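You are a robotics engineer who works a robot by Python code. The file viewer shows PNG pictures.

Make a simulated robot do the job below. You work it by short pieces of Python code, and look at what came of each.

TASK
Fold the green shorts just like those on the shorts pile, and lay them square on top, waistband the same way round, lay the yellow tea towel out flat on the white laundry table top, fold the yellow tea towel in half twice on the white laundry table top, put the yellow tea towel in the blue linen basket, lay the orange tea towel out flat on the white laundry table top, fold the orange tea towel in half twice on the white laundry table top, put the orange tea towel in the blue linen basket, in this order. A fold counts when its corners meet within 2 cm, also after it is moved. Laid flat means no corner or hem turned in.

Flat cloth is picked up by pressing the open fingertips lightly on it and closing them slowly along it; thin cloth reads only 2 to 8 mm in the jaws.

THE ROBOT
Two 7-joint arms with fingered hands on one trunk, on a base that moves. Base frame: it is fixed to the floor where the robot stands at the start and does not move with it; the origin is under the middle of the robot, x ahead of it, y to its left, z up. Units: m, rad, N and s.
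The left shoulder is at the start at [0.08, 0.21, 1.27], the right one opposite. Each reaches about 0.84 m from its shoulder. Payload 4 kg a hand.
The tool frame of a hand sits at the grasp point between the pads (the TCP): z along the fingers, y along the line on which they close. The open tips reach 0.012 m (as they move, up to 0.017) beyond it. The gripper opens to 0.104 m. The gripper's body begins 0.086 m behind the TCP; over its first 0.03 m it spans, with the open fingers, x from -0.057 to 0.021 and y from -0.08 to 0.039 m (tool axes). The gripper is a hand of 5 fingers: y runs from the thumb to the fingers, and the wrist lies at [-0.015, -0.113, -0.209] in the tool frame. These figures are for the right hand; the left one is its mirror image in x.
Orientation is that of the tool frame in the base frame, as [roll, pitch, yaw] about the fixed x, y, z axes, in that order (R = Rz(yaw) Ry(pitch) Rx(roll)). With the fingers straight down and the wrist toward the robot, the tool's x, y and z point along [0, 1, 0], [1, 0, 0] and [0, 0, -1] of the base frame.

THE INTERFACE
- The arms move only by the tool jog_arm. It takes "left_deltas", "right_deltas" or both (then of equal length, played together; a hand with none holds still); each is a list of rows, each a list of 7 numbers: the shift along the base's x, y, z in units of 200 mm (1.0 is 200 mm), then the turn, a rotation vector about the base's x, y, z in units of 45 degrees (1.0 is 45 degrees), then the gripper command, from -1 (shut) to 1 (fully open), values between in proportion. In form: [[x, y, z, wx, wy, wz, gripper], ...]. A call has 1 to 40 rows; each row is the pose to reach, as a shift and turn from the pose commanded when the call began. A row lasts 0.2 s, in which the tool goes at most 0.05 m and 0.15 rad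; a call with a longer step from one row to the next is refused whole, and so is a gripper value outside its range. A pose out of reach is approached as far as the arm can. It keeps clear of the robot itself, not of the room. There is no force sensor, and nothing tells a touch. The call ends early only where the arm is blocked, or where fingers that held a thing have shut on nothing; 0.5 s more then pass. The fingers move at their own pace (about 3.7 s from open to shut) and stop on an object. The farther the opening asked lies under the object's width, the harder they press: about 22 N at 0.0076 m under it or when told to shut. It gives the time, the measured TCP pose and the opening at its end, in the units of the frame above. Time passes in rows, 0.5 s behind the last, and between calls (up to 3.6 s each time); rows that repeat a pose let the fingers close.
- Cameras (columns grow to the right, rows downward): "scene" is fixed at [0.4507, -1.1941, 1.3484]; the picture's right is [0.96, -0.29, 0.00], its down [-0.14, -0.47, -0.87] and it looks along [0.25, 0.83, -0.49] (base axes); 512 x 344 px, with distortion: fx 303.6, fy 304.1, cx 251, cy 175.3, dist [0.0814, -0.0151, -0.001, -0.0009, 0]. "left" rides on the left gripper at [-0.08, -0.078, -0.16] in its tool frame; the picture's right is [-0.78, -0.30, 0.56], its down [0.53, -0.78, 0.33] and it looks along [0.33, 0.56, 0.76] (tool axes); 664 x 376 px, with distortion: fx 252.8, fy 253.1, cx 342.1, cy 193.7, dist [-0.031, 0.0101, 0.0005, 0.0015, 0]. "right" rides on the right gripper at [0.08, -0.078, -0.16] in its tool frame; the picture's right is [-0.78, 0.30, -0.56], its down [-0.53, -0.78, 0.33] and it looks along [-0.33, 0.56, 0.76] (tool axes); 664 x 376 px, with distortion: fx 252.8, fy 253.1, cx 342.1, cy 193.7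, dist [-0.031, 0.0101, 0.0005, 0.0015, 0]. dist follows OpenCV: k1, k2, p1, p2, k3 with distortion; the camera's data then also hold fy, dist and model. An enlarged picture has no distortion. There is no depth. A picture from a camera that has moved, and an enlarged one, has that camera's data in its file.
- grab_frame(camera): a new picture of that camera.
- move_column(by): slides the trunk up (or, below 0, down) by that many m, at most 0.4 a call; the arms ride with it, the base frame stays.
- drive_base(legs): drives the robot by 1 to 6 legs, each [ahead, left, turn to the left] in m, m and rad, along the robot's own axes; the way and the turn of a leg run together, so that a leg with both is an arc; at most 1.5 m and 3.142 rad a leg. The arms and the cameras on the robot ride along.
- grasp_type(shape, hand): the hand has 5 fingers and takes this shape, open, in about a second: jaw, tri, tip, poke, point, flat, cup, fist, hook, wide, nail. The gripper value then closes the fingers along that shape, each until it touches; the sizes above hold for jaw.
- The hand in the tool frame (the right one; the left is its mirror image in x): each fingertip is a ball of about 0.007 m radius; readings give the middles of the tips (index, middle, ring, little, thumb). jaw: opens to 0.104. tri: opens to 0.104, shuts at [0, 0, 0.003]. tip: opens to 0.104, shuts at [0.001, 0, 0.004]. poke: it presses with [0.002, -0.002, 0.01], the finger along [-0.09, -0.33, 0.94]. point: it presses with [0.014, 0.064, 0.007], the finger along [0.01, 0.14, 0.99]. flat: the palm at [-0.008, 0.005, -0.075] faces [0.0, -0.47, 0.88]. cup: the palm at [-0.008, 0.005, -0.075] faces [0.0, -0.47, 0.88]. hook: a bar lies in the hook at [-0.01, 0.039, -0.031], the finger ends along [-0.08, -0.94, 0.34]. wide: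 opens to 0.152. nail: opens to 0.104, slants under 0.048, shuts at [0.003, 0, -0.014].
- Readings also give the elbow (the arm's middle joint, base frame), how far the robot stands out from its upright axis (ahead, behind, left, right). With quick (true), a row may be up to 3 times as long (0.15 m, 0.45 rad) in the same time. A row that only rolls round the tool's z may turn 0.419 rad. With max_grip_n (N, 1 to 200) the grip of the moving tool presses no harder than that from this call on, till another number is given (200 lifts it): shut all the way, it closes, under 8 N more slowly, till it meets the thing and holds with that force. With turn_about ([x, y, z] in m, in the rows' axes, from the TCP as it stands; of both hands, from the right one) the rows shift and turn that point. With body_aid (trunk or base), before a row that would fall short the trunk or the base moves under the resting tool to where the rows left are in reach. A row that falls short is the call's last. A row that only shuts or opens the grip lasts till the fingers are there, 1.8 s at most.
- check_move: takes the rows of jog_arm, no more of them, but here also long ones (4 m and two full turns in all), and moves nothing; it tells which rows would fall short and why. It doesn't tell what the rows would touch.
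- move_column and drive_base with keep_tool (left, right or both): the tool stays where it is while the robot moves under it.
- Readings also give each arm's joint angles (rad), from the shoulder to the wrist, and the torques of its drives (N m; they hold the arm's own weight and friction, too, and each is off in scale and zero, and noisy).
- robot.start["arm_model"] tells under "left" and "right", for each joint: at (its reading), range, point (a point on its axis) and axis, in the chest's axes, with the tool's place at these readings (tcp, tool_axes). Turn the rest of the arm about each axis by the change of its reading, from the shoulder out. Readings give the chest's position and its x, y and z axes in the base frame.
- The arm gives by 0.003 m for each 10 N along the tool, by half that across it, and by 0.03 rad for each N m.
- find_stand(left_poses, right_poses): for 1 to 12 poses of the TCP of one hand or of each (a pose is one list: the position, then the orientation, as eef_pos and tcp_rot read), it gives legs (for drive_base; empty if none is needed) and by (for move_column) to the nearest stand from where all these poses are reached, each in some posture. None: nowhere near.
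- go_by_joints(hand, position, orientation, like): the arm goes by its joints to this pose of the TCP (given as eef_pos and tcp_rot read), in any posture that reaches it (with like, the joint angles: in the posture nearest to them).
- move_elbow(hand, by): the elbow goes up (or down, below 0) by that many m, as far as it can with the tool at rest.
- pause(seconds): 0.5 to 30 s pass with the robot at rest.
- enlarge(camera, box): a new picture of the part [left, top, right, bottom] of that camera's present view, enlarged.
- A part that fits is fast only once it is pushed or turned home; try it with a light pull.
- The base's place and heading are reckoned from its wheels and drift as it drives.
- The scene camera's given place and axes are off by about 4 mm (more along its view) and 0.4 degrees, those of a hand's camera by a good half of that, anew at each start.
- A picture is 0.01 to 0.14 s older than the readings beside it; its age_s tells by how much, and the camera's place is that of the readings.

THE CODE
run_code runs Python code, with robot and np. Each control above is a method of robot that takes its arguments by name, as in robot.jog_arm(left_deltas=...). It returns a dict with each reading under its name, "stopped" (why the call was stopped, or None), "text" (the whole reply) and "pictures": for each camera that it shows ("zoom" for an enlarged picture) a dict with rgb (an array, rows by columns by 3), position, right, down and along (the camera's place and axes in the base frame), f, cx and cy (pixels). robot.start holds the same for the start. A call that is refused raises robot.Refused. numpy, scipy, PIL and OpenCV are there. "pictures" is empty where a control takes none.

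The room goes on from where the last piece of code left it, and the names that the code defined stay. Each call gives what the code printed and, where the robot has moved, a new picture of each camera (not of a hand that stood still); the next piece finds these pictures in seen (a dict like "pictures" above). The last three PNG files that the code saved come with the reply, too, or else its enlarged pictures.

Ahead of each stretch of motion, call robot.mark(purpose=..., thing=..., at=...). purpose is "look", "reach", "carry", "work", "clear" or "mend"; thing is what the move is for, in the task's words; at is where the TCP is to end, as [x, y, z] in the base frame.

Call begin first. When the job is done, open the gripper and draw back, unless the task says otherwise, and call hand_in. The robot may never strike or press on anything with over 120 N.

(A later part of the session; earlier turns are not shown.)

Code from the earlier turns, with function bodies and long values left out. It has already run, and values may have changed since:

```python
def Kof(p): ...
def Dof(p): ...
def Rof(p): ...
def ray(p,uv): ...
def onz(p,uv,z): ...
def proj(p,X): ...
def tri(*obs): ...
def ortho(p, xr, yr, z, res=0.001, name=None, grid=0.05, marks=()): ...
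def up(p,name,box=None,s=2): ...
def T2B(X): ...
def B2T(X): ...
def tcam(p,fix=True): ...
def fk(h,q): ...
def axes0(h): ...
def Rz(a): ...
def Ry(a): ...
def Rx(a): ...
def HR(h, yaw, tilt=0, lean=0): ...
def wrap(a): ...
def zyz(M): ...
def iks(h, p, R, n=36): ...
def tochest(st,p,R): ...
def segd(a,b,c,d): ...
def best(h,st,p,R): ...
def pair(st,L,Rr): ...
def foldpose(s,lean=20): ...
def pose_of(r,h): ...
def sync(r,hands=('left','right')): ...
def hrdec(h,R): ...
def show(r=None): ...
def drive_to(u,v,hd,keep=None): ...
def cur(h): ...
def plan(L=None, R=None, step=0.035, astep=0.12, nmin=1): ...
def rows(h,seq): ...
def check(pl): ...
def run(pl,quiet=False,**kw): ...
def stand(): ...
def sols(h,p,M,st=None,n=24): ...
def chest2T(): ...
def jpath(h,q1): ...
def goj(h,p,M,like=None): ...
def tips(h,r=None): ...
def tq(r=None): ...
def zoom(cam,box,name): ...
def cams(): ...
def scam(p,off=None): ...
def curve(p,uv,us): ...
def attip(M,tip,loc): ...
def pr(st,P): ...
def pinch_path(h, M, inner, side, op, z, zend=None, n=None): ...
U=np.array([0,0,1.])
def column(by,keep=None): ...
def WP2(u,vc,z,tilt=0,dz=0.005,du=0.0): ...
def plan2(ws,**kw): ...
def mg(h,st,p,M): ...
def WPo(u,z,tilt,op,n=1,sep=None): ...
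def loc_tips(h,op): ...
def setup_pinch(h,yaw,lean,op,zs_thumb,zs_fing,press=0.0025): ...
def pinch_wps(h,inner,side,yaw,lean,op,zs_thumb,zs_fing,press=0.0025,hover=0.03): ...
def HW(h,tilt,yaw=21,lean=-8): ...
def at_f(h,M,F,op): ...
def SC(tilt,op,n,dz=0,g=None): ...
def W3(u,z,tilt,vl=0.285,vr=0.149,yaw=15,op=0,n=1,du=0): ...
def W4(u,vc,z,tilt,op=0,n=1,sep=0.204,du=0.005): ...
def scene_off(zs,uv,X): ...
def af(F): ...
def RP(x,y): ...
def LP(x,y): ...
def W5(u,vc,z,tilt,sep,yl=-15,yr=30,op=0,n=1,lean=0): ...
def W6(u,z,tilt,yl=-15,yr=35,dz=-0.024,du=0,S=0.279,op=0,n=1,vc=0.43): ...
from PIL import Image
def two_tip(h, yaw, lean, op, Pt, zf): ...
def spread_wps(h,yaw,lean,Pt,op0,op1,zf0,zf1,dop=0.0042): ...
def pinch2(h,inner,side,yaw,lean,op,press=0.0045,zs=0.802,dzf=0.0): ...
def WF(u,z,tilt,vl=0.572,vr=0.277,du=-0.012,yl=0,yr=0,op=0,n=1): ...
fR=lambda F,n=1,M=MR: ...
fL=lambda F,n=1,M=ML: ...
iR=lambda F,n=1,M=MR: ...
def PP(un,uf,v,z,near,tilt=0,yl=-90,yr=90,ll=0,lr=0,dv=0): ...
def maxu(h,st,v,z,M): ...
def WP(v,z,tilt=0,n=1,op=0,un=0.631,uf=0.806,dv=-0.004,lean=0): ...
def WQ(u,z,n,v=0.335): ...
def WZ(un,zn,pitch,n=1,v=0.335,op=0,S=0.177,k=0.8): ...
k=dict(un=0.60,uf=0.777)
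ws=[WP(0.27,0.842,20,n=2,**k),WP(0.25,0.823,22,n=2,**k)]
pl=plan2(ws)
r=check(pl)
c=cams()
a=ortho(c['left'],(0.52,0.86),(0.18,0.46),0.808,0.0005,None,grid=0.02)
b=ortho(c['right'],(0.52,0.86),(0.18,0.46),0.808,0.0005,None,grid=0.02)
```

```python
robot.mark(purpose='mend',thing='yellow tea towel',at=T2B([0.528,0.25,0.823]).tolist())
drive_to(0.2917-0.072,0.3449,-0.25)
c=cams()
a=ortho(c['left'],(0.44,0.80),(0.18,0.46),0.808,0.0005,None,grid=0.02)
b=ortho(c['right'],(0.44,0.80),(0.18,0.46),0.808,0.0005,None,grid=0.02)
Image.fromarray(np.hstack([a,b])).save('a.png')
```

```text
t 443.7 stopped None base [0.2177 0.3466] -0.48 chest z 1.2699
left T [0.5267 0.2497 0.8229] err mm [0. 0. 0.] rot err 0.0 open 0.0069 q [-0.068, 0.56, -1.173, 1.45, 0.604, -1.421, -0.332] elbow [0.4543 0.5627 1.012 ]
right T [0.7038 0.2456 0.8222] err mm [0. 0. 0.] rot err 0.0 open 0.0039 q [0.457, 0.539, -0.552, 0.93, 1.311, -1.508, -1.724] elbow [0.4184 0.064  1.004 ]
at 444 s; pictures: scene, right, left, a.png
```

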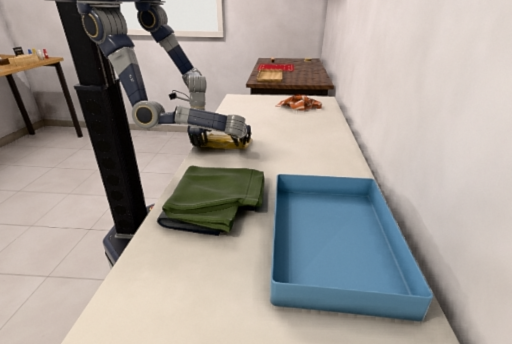

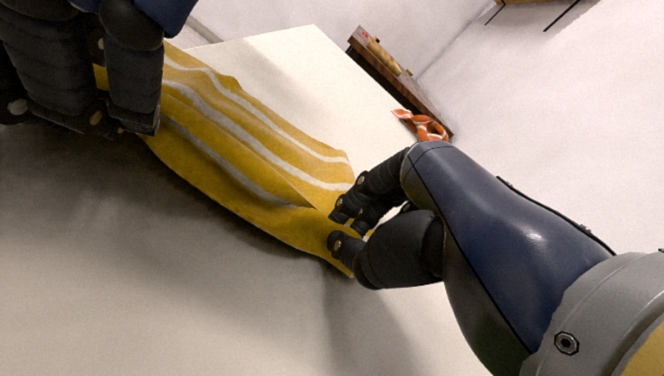

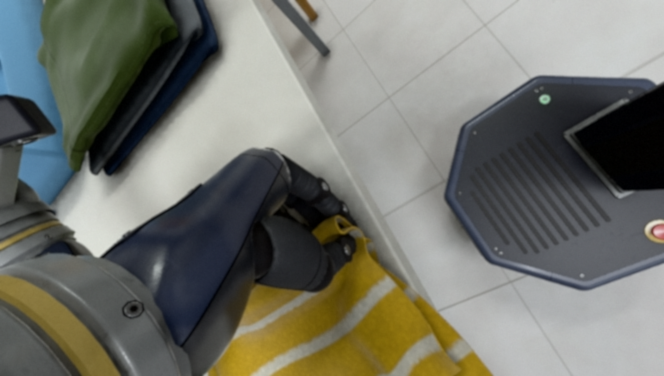

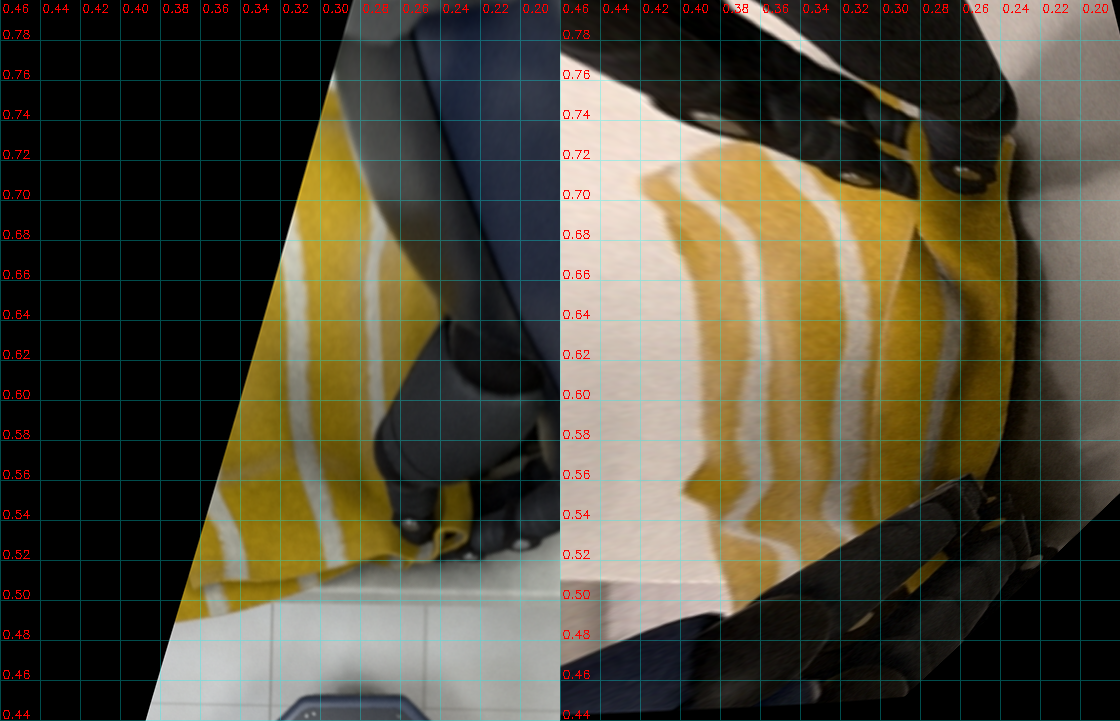

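```python
k=dict(un=0.5267,uf=0.7038)
ws=[WP(0.244,0.826,22,n=6,op=0.032,**k),WP(0.232,0.865,15,n=3,op=0.04,**k)]
ws+=[(([0.54,0.33,0.91],HR('left',-60,0,0),0.045),([0.68,0.27,0.91],HR('right',60,0,0),0.045))]
pl=plan2(ws); r=check(pl); print(r['text'][:60])
if 'every row' in r['text']:
    robot.mark(purpose='clear',thing='yellow tea towel',at=T2B([0.54,0.33,0.91]).tolist())
    run(pl)
    c=cams()
    a=ortho(c['left'],(0.44,0.80),(0.18,0.46),0.808,0.0005,None,grid=0.02)
    b=ortho(c['right'],(0.44,0.80),(0.18,0.46),0.808,0.0005,None,grid=0.02)
    Image.fromarray(np.hstack([a,b])).save('a.png')
    zc=zoom('scene',(180,115,260,165),'c.png')
```

```text
14 rows: every row is in reach
left fingertips at the last pose, as now bent (base frame): [[0.621, 0.087, 0.906], [0.639, 0.088, 0.907], [0.654, 0.095, 0.91], [0.668, 0.095, 0.922], [0.625, 0.101, 0.91]]
right fingertips at the last pose, as now bent (base frame): [[0.737, 0.004, 0.906], [0.748, -0.012, 0.906], [0.752, -0.029, 0.91], [0.763, -0.041, 0.923], [0.728, -0.01, 0.91]]
every row is in reach
left fingertips at the last pose, as n
t 447.1 stopped None base [0.2179 0.3467] -0.48 chest z 1.2699
left T [0.5402 0.3308 0.9106] err mm [0.2 0.8 0.6] rot err 0.2 open 0.0437 q [0.585, -0.101, -1.072, 2.068, 0.246, -1.464, -0.532] elbow [0.2578 0.5484 0.972 ]
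right T [0.68   0.2705 0.9102] err mm [0.  0.5 0.2] rot err 0.3 open 0.0437 q [0.428, 0.375, -0.661, 1.682, 0.67, -1.484, -0.688] elbow [0.3796 0.0847 0.985 ]
at 447 s; pictures: scene, right, left, a.png, c.png
```

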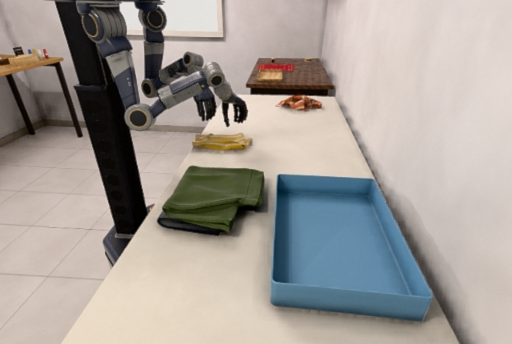

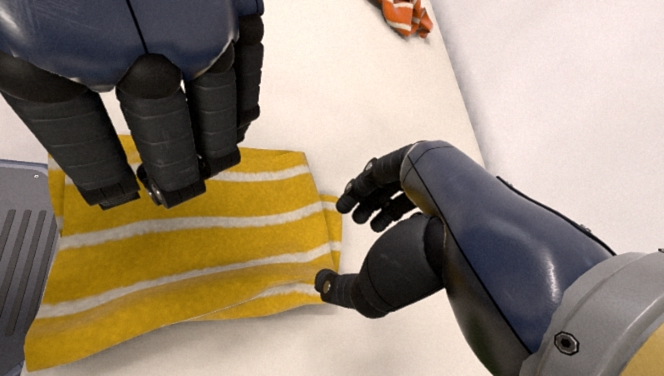

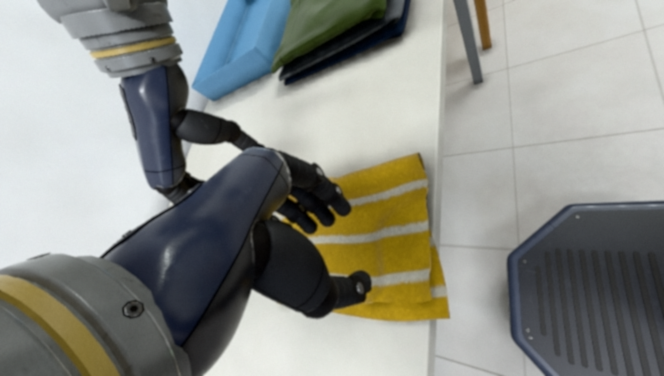

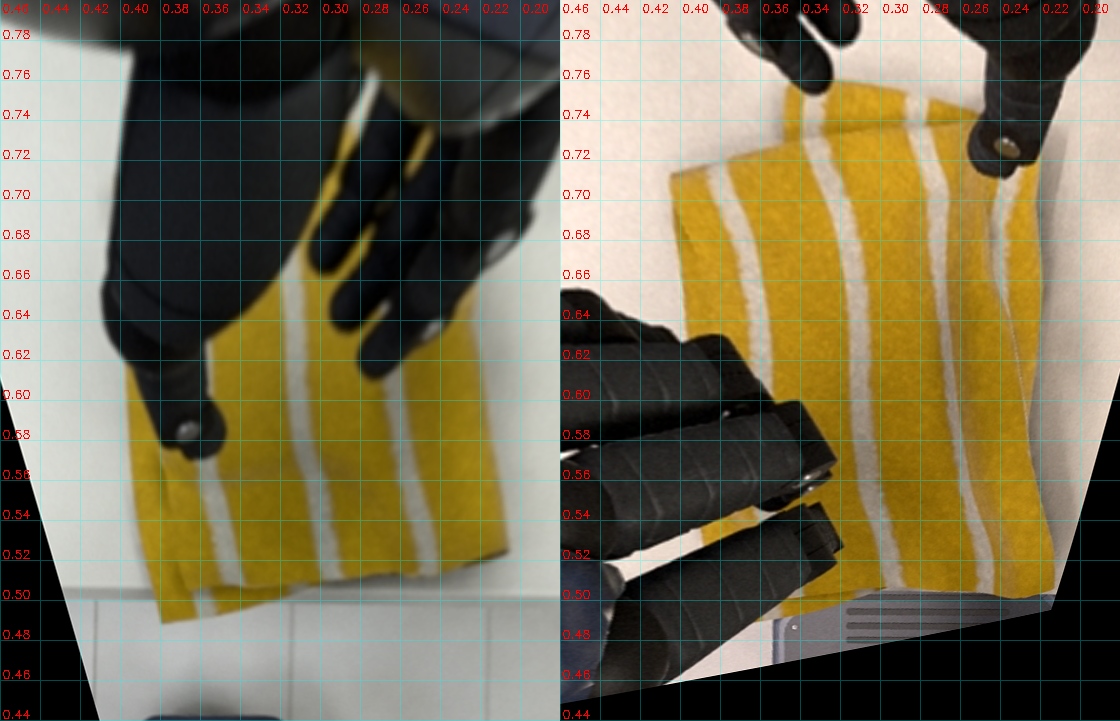

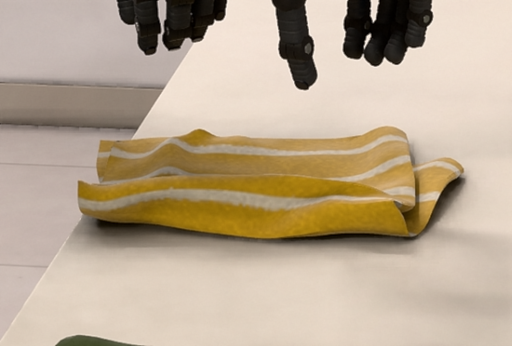

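```python
def ML_roll(roll,tilt=55,pitch=None):
    # left hand, front grip: the jaw's pose turned about the u axis
    return Rx(np.radians(roll))@HR('left',0,tilt,0)
for st in((0.12,0.22,0,1.27),(0.10,0.15,0,1.27),(0.12,0.22,0,1.33)):
  for tilt in(55,75):
    print(st,tilt,[mg('left',st,np.array([0.49,v,z]),ML_roll(ro,tilt)) for v,z,ro in((0.46,0.81,0),(0.42,0.90,30),(0.31,0.96,60),(0.31,0.96,90),(0.22,0.90,90),(0.15,0.83,90),(0.15,0.83,120),(0.15,0.82,150))],
      [mg('right',st,np.array([0.70,v,z]),HR('right',0,0,ln)) for v,z,ln in((0.48,0.815,0),(0.31,0.96,0),(0.15,0.82,0),(0.15,0.82,-30))])
```

```text
(0.12, 0.22, 0, 1.27) 55 [0.4, 0.41, 0.68, 0.66, 0.53, 0.34, 0.37, 0.37] [None, 0.74, 0.81, 0.62]
(0.12, 0.22, 0, 1.27) 75 [0.21, 0.43, 0.5, 0.47, 0.67, 0.53, 0.58, 0.76] [None, 0.74, 0.81, 0.62]
(0.1, 0.15, 0, 1.27) 55 [0.25, 0.37, 0.51, 0.52, 0.72, 0.56, 0.56, 0.57] [None, 0.66, 0.9, 0.82]
(0.1, 0.15, 0, 1.27) 75 [0.06, 0.34, 0.38, 0.42, 0.55, 0.74, 0.74, 0.69] [None, 0.66, 0.9, 0.82]
(0.12, 0.22, 0, 1.33) 55 [0.28, 0.5, 0.69, 0.66, 0.53, 0.38, None, None] [None, 0.86, 0.79, 0.62]
(0.12, 0.22, 0, 1.33) 75 [None, 0.54, 0.57, 0.53, 0.67, 0.58, 0.86, 0.7] [None, 0.86, 0.79, 0.62]
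at 447 s; pictures: none, as the robot has not moved
```

```python
robot.mark(purpose='mend',thing='yellow tea towel',at=T2B([0.53,0.36,0.87]).tolist())
drive_to(0.135,0.305,0)
Ls=[([0.50,0.36,0.89],HR('left',-25,0,0),0.035),([0.53,0.36,0.87],HR('left',0,-5,0),0.03)]
Rs=[([0.67,0.24,0.91],HR('right',45,0,5),0.035),([0.70,0.27,0.90],HR('right',35,0,8),0.03)]
pl=plan(L=Ls,R=Rs); r=check(pl); print(r['text'][:60])
if 'every row' in r['text']:
    run(pl)
    c=cams()
    a=ortho(c['left'],(0.44,0.80),(0.18,0.46),0.808,0.0005,None,grid=0.02)
    b=ortho(c['right'],(0.44,0.80),(0.18,0.46),0.808,0.0005,None,grid=0.02)
    Image.fromarray(np.hstack([a,b])).save('a.png')
    zl=zoom('left',(330,170,560,376),'b.png')
```

```text
t 448.8 stopped None base [0.1338 0.3024] 0.04 chest z 1.2699
left T [0.4564 0.2913 0.9104] err mm [0. 0. 0.] rot err 0.0 open 0.0437 q [0.583, -0.096, -1.073, 2.065, 0.251, -1.464, -0.532] elbow [0.1728 0.5078 0.972 ]
right T [0.5965 0.2321 0.9097] err mm [0. 0. 0.] rot err 0.0 open 0.0437 q [0.429, 0.375, -0.661, 1.681, 0.674, -1.482, -0.693] elbow [0.2968 0.0439 0.985 ]
10 rows: every row is in reach
left fingertips at the last pose, as now bent (base frame): [[0.651, 0.114, 0.864], [0.658, 0.129, 0.864], [0.666, 0.145, 0.868], [0.674, 0.157, 0.879], [0.599, 0.142, 0.87]]
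right fingertips at the last pose, as now bent (base frame): [[0.777, -0.007, 0.896], [0.782, -0.023, 0.898], [0.785, -0.039, 0.905], [0.79, -0.051, 0.919], [0.721, -0.025, 0.898]]
every row is in reach
left fingertips at the last pose, as n
t 451.9 stopped None base [0.1338 0.3024] 0.04 chest z 1.2699
left T [0.5302 0.3601 0.8702] err mm [0.2 0.1 0.2] rot err 0.2 open 0.0315 q [0.806, 0.086, -1.438, 1.901, -0.244, -1.459, 0.62] elbow [0.2158 0.5451 0.971 ]
right T [0.7    0.2701 0.9003] err mm [0.  0.1 0.3] rot err 0.2 open 0.0313 q [0.136, 0.562, -0.66, 1.414, 0.269, -1.201, -0.108] elbow [0.3591 0.0632 1.008 ]
at 452 s; pictures: scene, right, left, a.png, b.png
```

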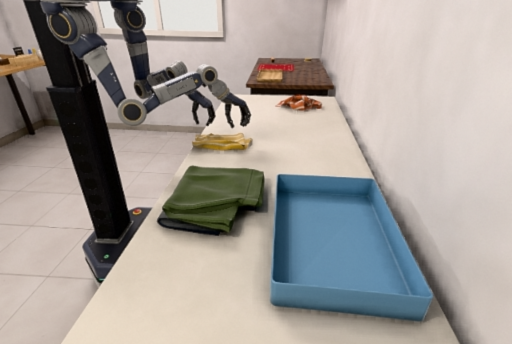

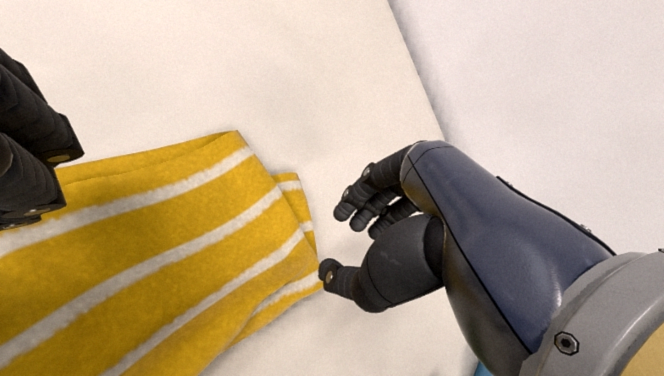

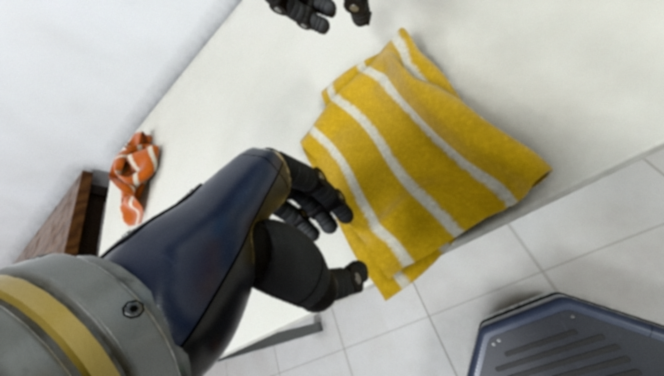

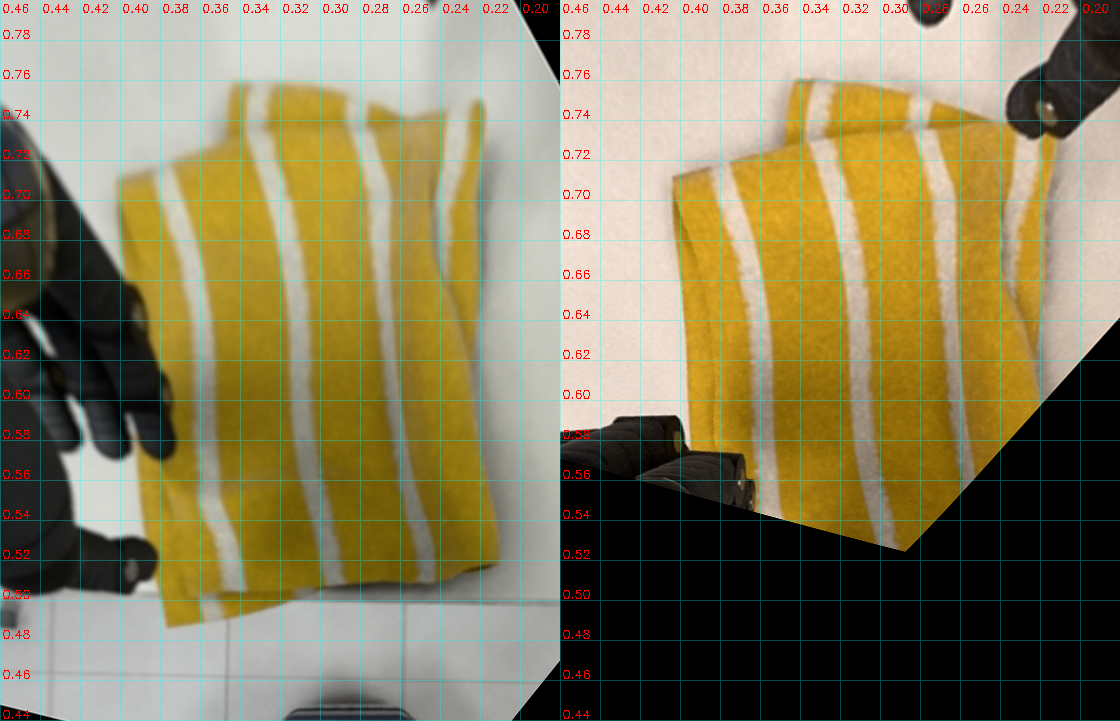

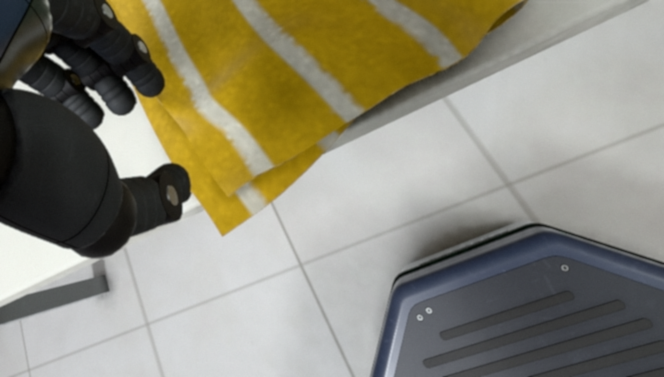

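```python
op=0.03; ML=HR('left',0,-10,0)
fL=lambda F,n=1,M=ML:(at_f('left',M,F,op),M,op,n)
Ls=[fL([0.558,0.362,0.835],2),fL([0.552,0.362,0.818],2),fL([0.546,0.362,0.8075],3),fL([0.546,0.362,0.8075],2),fL([0.523,0.364,0.8075],7),fL([0.523,0.364,0.83],2),([0.465,0.36,0.85],HR('left',0,20,0),0.03,4)]
pl=plan(L=Ls); r=check(pl); print(r['text'][:60])
if 'every row' in r['text']:
    robot.mark(purpose='mend',thing='yellow tea towel',at=T2B(Ls[4][0]).tolist())
    run(pl)
    c=cams()
    a=ortho(c['left'],(0.44,0.80),(0.18,0.46),0.806,0.0005,None,grid=0.02)
    b=ortho(c['right'],(0.44,0.80),(0.18,0.46),0.808,0.0005,None,grid=0.02)
    Image.fromarray(np.hstack([a,b])).save('a.png')
    zl=zoom('left',(330,170,500,320),'b.png'); zc=zoom('scene',(178,122,228,158),'c.png')
```

```text
23 rows: every row is in reach
left fingertips at the last pose, as now bent (base frame): [[0.585, 0.141, 0.854], [0.593, 0.156, 0.854], [0.597, 0.172, 0.858], [0.601, 0.188, 0.87], [0.548, 0.163, 0.839]]
every row is in reach
left fingertips at the last pose, as n
t 457.0 stopped None base [0.1338 0.3024] 0.04 chest z 1.2693
left T [0.4646 0.3606 0.8498] err mm [-0.4  0.6 -0.2] rot err 0.0 open 0.0308 q [0.368, -0.799, -0.663, 1.946, -1.107, -0.386, 0.742] elbow [-0.0011  0.4444  1.0719]
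right T [0.6998 0.2695 0.9007] err mm [-0.2 -0.5  0.7] rot err 0.2 open 0.0313 q [0.136, 0.564, -0.66, 1.412, 0.271, -1.201, -0.108] elbow [0.3601 0.0636 1.007 ]
at 457 s; pictures: scene, left, a.png, b.png, c.png
```

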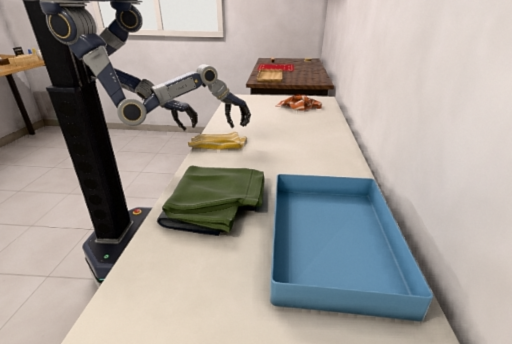

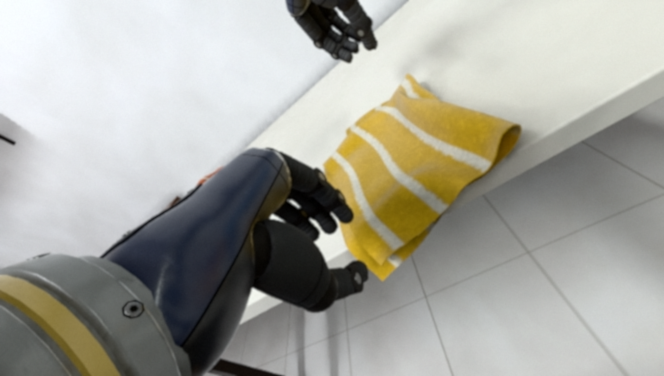

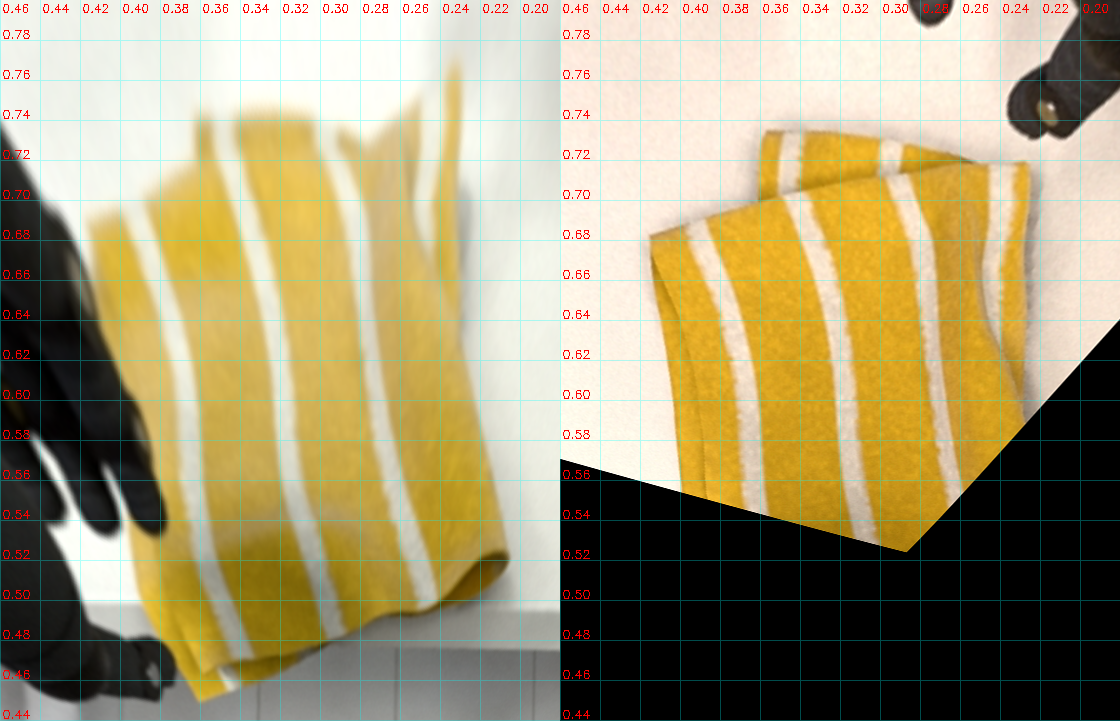

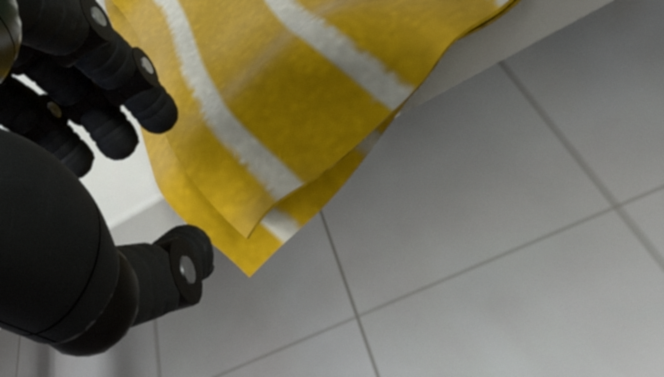

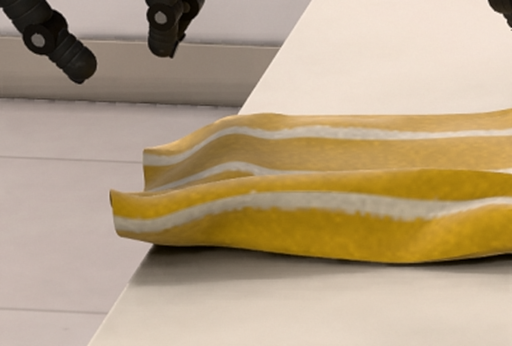

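```python
tp=tips('left'); print(tp)
def calib(z,P,uv):
    # camera shift (u,v) that puts point P on pixel uv
    q=onz(z,uv,P[2]); return np.array([P[0]-q[0],P[1]-q[1],0])
off=calib(zc,tp[4],(80,66)); print(off)
s=scam(zc,off)
print('B',tri((zl,(248,238)),(s,(144,149))),'A',tri((zl,(250,276)),(s,(145,175))))
for z in(0.78,0.79,0.80): print(z,onz(zl,(250,276),z),onz(zl,(248,238),z))
print('far corner',tri((c['left'],(324,166)),(c['right'],(233,141))) )
zr=zoom('right',(130,100,340,260),'a.png'); zl2=zoom('left',(300,60,460,200),'b.png')
```

```text
[[0.4861 0.3545 0.8531]
 [0.4861 0.3716 0.8536]
 [0.4863 0.3874 0.8577]
 [0.4834 0.4041 0.8698]
 [0.4434 0.3606 0.8386]]
[ 0.0146 -0.0181  0.    ]
B (array([0.4703, 0.3626, 0.7954]), [0.0002, 0.0002]) A (array([0.467 , 0.3729, 0.7779]), [0.0008, 0.0008])
0.78 [0.4663 0.3725 0.78  ] [0.4816 0.3695 0.78  ]
0.79 [0.4596 0.3677 0.79  ] [0.4741 0.3649 0.79  ]
0.8 [0.4529 0.3629 0.8   ] [0.4666 0.3603 0.8   ]
far corner (array([0.7092, 0.4114, 0.7908]), [0.0131, 0.0131])
at 457 s; pictures: a.png, b.png
```

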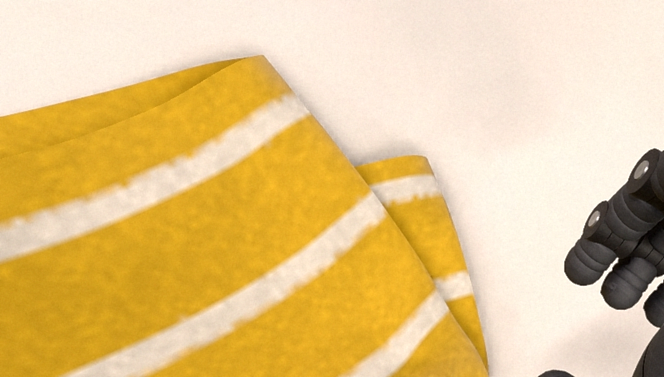

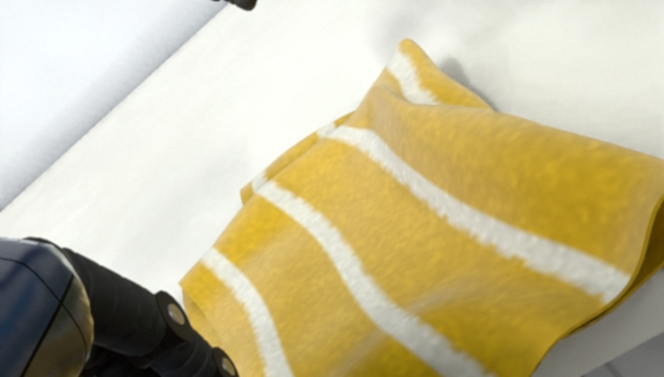

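```python
def th(h,Pt,M,op,n=1): return (np.array(Pt)-M@loc_tips(h,op)[3],M,op,n)
M55=HR('left',8,55,0); M50=HR('left',8,50,0)
op=0.03
aR,MR,cr=pinch2('right',(0.655,0.384),-1,15,12,op,press=0.003)
print(aR,(loc_tips('right',op)@MR.T+aR).round(3))
Ls=[th('left',[0.440,0.350,0.775],M55,0.06,7),th('left',[0.452,0.351,0.764],M55,0.06,1),th('left',[0.481,0.355,0.766],M55,0.06,3),th('left',[0.482,0.355,0.795],M55,0.03,6),th('left',[0.482,0.355,0.803],M50,0.018,3),th('left',[0.482,0.355,0.806],M50,0,1),th('left',[0.482,0.355,0.806],M50,0,1),th('left',[0.482,0.355,0.806],M50,0,3)]
Rs=[(aR+np.array([0,-0.02,0.07]),MR,op),(aR+0.05*U,MR,op),(aR+0.02*U,MR,op),(aR,MR,op)]+cr
pl=plan(L=Ls,R=Rs); r=check(pl); print(r['text'][:600])
```

```text
[0.6767 0.3898 0.81  ] [[0.697 0.401 0.806]
 [0.701 0.385 0.809]
 [0.706 0.371 0.817]
 [0.655 0.383 0.806]]
26 rows: every row is in reach
left fingertips at the last pose, as now bent (base frame): [[0.599, 0.133, 0.828], [0.603, 0.15, 0.828], [0.605, 0.166, 0.831], [0.6, 0.183, 0.84], [0.571, 0.146, 0.794]]
right fingertips at the last pose, as now bent (base frame): [[0.785, 0.105, 0.807], [0.783, 0.088, 0.81], [0.781, 0.074, 0.817], [0.781, 0.06, 0.833], [0.74, 0.105, 0.807]]
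every row is in reach
left fingertips at the last pose, as now bent (base frame): [[0.599, 0.133, 0.828], [0.603, 0.15, 0.828], [0.605, 0.166, 0.831], [0.6, 0.183, 0.84], [0.571, 0.146, 0.794]]
right fingertips at the last pose, as now bent (base frame): [[0.785, 0.105, 0.807], [0.783, 0.088, 0.81], [0.781, 0.074, 0.817], [0.781, 0.06, 0.833], [0.74, 0.105, 0.807]]
at 457 s; pictures: scene
```

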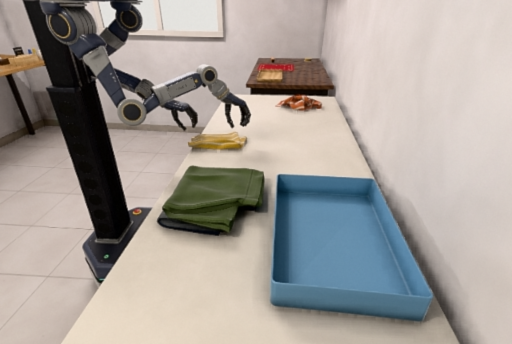

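```python
robot.mark(purpose='mend',thing='yellow tea towel',at=T2B(Ls[-1][0]).tolist())
run(pl); print(tips('left')); print(tips('right'))
zr=zoom('right',(240,150,420,310),'a.png'); zl=zoom('left',(300,170,470,310),'b.png'); zc=zoom('scene',(178,115,258,160),'c.png')
```

```text
t 463.0 stopped None base [0.1338 0.3024] 0.04 chest z 1.2697
left T [0.4843 0.3567 0.814 ] err mm [-0.3  1.3  0.4] rot err 0.2 open 0.0051 q [-0.026, -0.449, -0.689, 1.333, -2.201, -1.061, 2.201] elbow [0.0713 0.5307 1.006 ]
right T [0.6659 0.3865 0.812 ] err mm [ 0.7 -0.2  2. ] rot err 0.1 open 0.0087 q [-0.34, 0.593, -0.716, 1.038, -0.262, -1.117, 0.787] elbow [0.3664 0.1345 1.013 ]
[[0.4963 0.3521 0.8205]
 [0.4902 0.3686 0.8183]
 [0.4844 0.3842 0.8177]
 [0.4746 0.3985 0.8275]
 [0.4844 0.3556 0.8153]]
[[0.6754 0.3952 0.8084]
 [0.6774 0.3782 0.8111]
 [0.6794 0.3632 0.8182]
 [0.6837 0.3502 0.8333]
 [0.6625 0.3863 0.8114]]
at 463 s; pictures: scene, right, left, a.png, b.png, c.png
```

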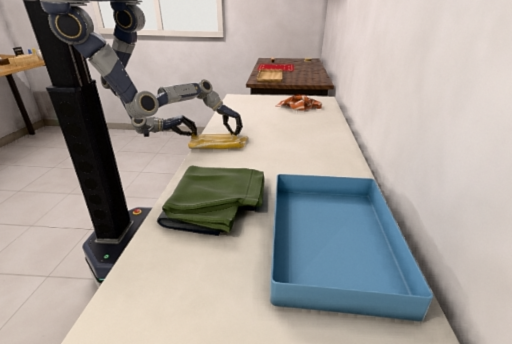

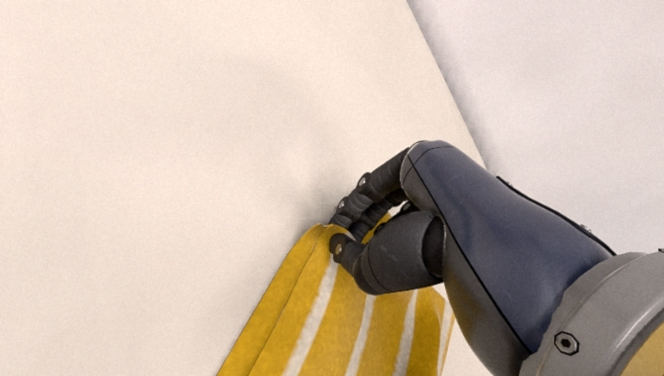

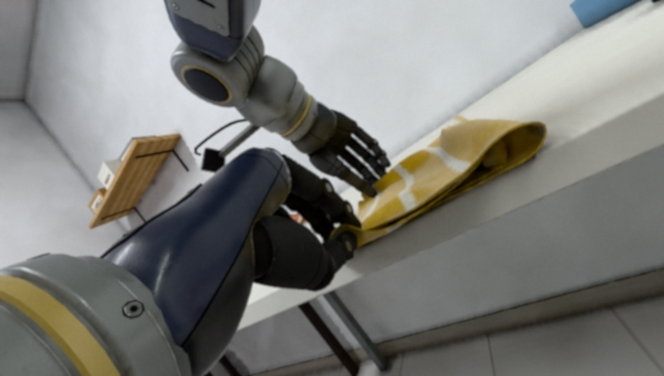

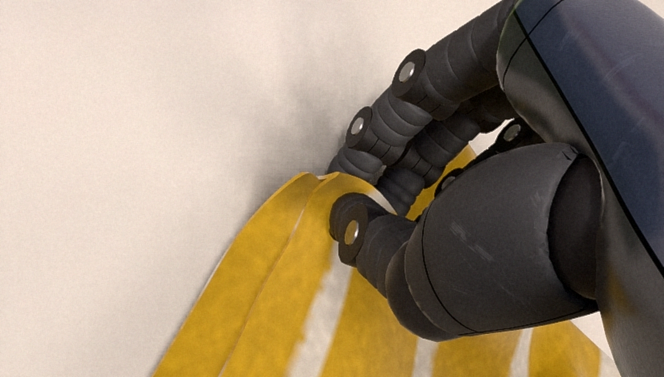

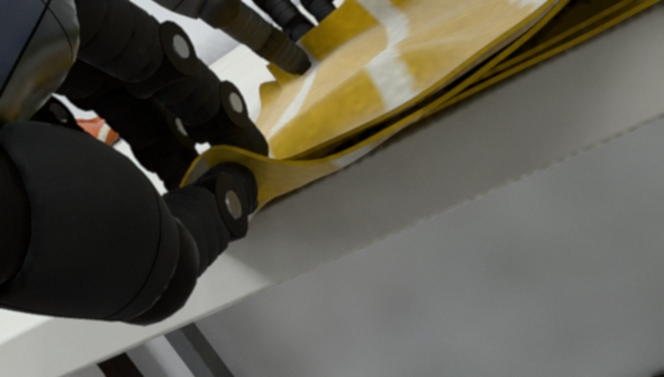

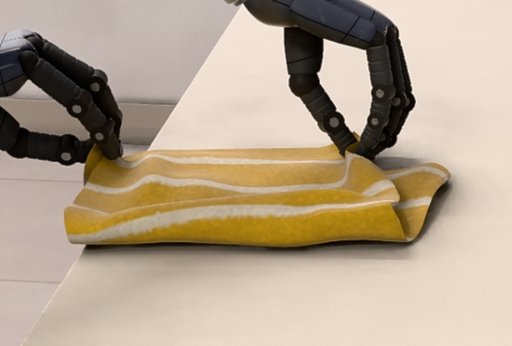

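```python
def W2(pl_,pr_,yaw,tl=50,n=1,opl=0,opr=0,lr=12,ll=0,tr=None):
    return (pl_,HR('left',yaw-7,tl,ll),opl,n),(pr_,Rz(np.radians(yaw-15))@MR,opr,n)
ws=[W2([0.486,0.353,0.83],[0.667,0.381,0.83],14,n=2),W2([0.50,0.335,0.865],[0.682,0.345,0.868],6,n=3),W2([0.515,0.318,0.888],[0.697,0.305,0.892],0,n=3)]
pl=plan2(ws); r=check(pl); print(r['text'][:60])
if 'every row' in r['text']:
    robot.mark(purpose='work',thing='yellow tea towel',at=T2B([0.515,0.318,0.888]).tolist())
    run(pl)
    c=cams()
    a=ortho(c['left'],(0.44,0.80),(0.18,0.46),0.804,0.0005,None,grid=0.02)
    b=ortho(c['right'],(0.44,0.80),(0.18,0.46),0.808,0.0005,None,grid=0.02)
    Image.fromarray(np.hstack([a,b])).save('a.png')
    zl=zoom('left',(300,170,600,376),'b.png'); zc=zoom('scene',(178,108,258,160),'c.png')
```

```text
8 rows: every row is in reach
left fingertips at the last pose, as now bent (base frame): [[0.602, 0.084, 0.892], [0.608, 0.104, 0.892], [0.613, 0.119, 0.891], [0.614, 0.137, 0.9], [0.596, 0.096, 0.889]]
right fingertips at the last pose, as now bent (base frame): [[0.772, 0.016, 0.888], [0.765, 0.002, 0.892], [0.756, -0.012, 0.899], [0.752, -0.024, 0.914], [0.758, 0.017, 0.892]]
every row is in reach
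left fingertips at the last pose, as n
t 465.5 stopped None base [0.1338 0.3024] 0.04 chest z 1.2701
left T [0.5152 0.3185 0.8881] err mm [0.2 0.5 0.1] rot err 0.3 open 0.0018 q [-0.136, -0.494, -0.546, 1.667, -2.199, -0.641, 2.047] elbow [0.0608 0.5458 1.014 ]
right T [0.6968 0.3048 0.8926] err mm [-0.2 -0.2  0.6] rot err 0.3 open 0.0023 q [-0.197, 0.632, -0.646, 1.253, -0.258, -1.407, 0.744] elbow [0.3786 0.1157 1.019 ]
at 466 s; pictures: scene, right, left, a.png, b.png, c.png
```

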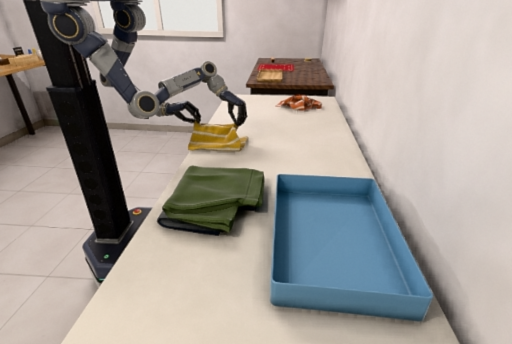

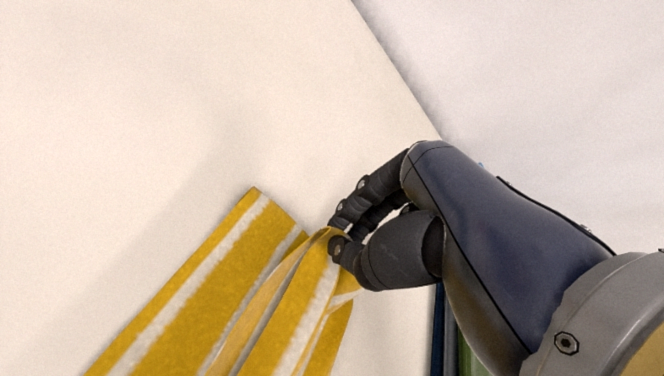

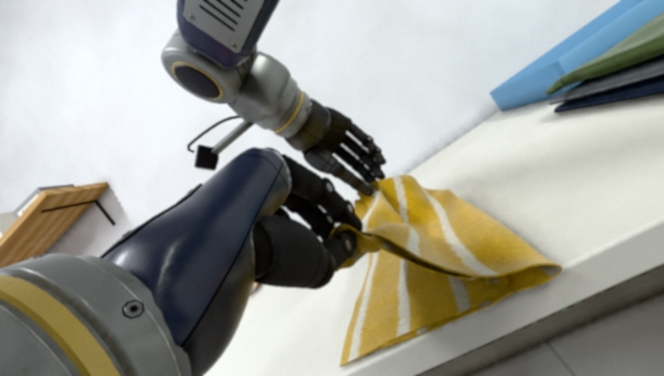

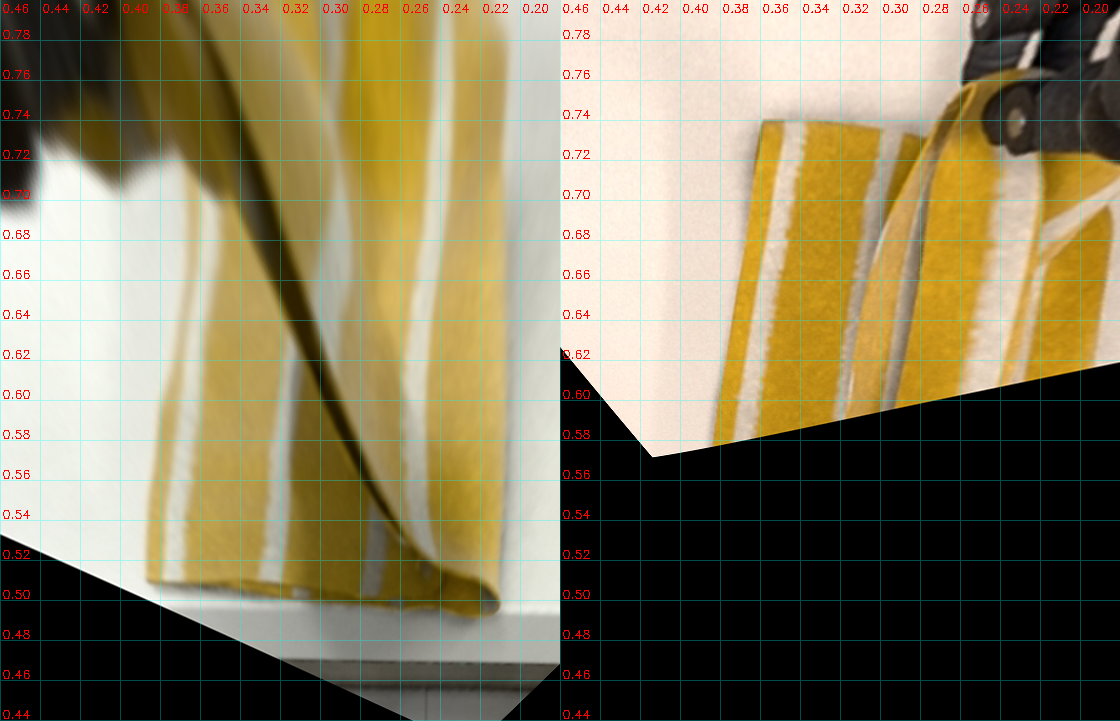

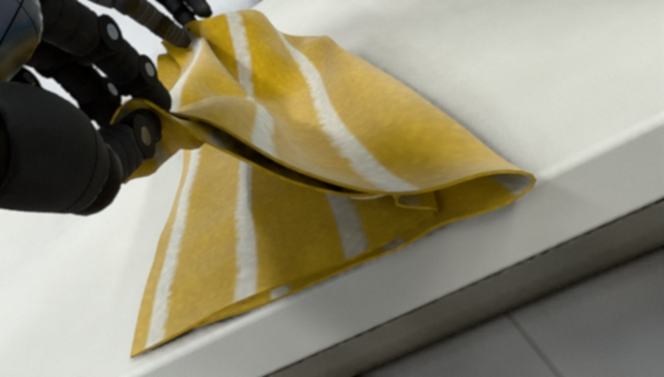

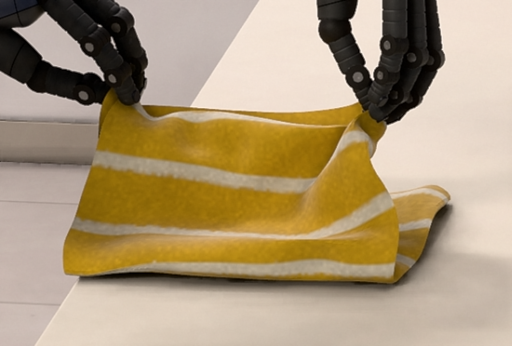

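```python
ws=[W2([0.525,0.342,0.86],[0.707,0.318,0.87],-1,tl=47,n=3),W2([0.531,0.360,0.828],[0.712,0.332,0.845],-2,tl=45,n=3),W2([0.531,0.362,0.816],[0.7135,0.338,0.826],-2,tl=45,n=3)]
pl=plan2(ws); r=check(pl); print(r['text'][:60])
if 'every row' in r['text']:
    robot.mark(purpose='work',thing='yellow tea towel',at=T2B([0.531,0.362,0.816]).tolist())
    run(pl); print(tips('left'))
    c=cams()
    b=ortho(c['right'],(0.50,0.80),(0.18,0.46),0.81,0.0005,'a.png',grid=0.02)
    zl=zoom('left',(300,120,560,300),'b.png'); zc=zoom('scene',(178,112,258,164),'c.png')
```

```text
9 rows: every row is in reach
left fingertips at the last pose, as now bent (base frame): [[0.633, 0.118, 0.82], [0.639, 0.138, 0.819], [0.645, 0.153, 0.818], [0.647, 0.171, 0.828], [0.628, 0.13, 0.817]]
right fingertips at the last pose, as now bent (base frame): [[0.8, 0.04, 0.822], [0.791, 0.025, 0.825], [0.78, 0.014, 0.832], [0.775, 0.002, 0.848], [0.785, 0.042, 0.825]]
every row is in reach
left fingertips at the last pose, as n
t 467.8 stopped None base [0.1338 0.3024] 0.04 chest z 1.2704
left T [0.5307 0.3631 0.8169] err mm [-0.3  1.1  0.9] rot err 0.1 open 0.0018 q [-0.314, -0.443, -0.246, 1.513, -2.311, -0.538, 2.332] elbow [0.0769 0.5644 1.008 ]
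right T [0.7138 0.3381 0.8266] err mm [0.3 0.1 0.6] rot err 0.3 open 0.0023 q [-0.339, 0.707, -0.641, 0.894, -0.286, -1.22, 0.944] elbow [0.3914 0.1448 1.032 ]
[[0.5407 0.3536 0.8211]
 [0.5385 0.3738 0.8196]
 [0.5374 0.3898 0.8188]
 [0.5327 0.4075 0.8287]
 [0.5302 0.3622 0.819 ]]
at 468 s; pictures: scene, right, left, a.png, b.png, c.png
```

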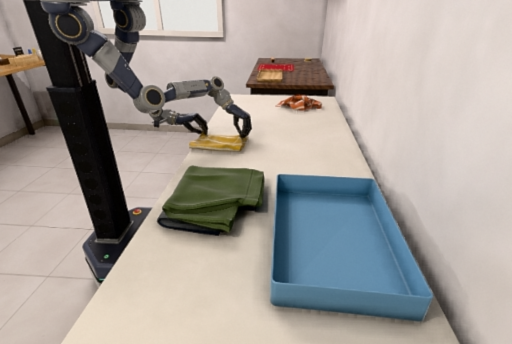

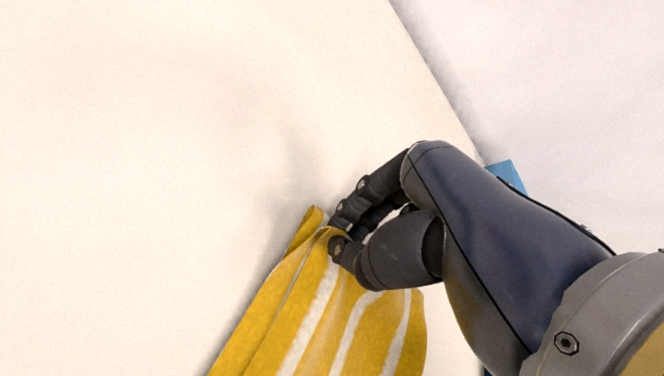

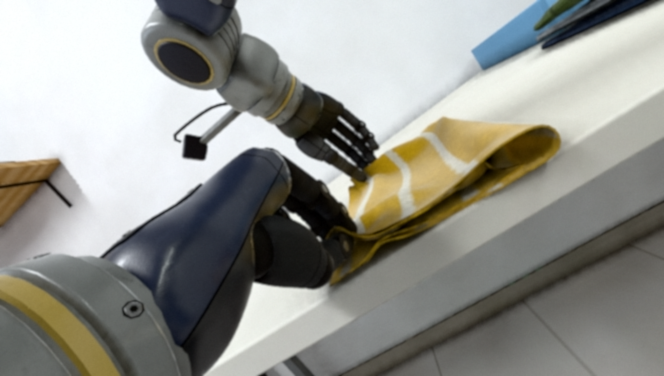

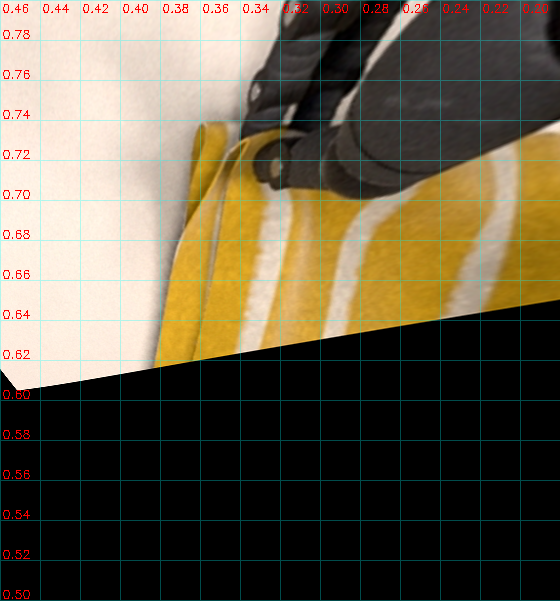

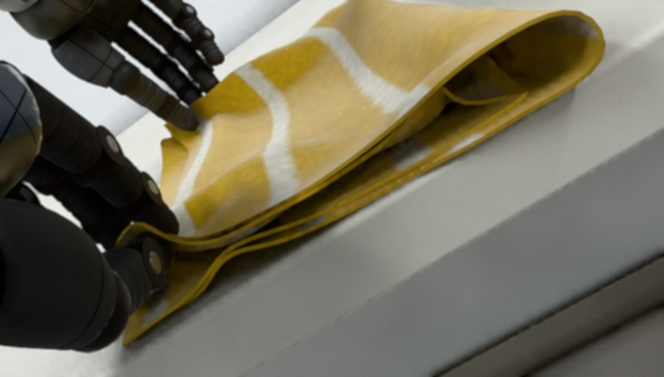

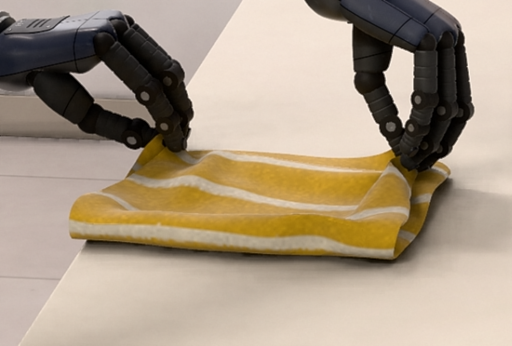

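```python
p,M,g=cur('right')
Rs=[(p+np.array([0.008,-0.001,0.002]),M,0.028,5),(p+np.array([0.028,-0.003,0.006]),M,0.034,3),(p+np.array([0.03,-0.01,0.04]),M,0.034,2),([0.70,0.26,0.89],HR('right',20,0,0),0.03,3)]
pl=plan(R=Rs); r=check(pl); print(r['text'][:60])
if 'every row' in r['text']:
    robot.mark(purpose='clear',thing='yellow tea towel',at=T2B([0.70,0.26,0.89]).tolist())
    run(pl)
    c=cams()
    b=ortho(c['right'],(0.50,0.80),(0.16,0.44),0.815,0.0005,'a.png',grid=0.02)
    zl=zoom('left',(300,100,580,300),'b.png'); zc=zoom('scene',(178,112,258,164),'c.png')
```

```text
14 rows: every row is in reach
right fingertips at the last pose, as now bent (base frame): [[0.756, -0.022, 0.887], [0.754, -0.039, 0.887], [0.748, -0.055, 0.891], [0.748, -0.071, 0.903], [0.742, -0.026, 0.89]]
every row is in reach
right fingertips at the last pose, as 
t 471.3 stopped None base [0.1338 0.3024] 0.04 chest z 1.27
left T [0.5307 0.3623 0.8164] err mm [-0.3  0.3  0.4] rot err 0.1 open 0.0018 q [-0.312, -0.443, -0.248, 1.513, -2.309, -0.536, 2.328] elbow [0.0773 0.5635 1.007 ]
right T [0.6996 0.2601 0.8905] err mm [-0.4  0.1  0.5] rot err 0.3 open 0.0306 q [0.115, 0.522, -0.583, 1.405, 0.206, -1.199, 0.141] elbow [0.3483 0.0685 1.002 ]
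at 471 s; pictures: scene, right, a.png, b.png, c.png
```

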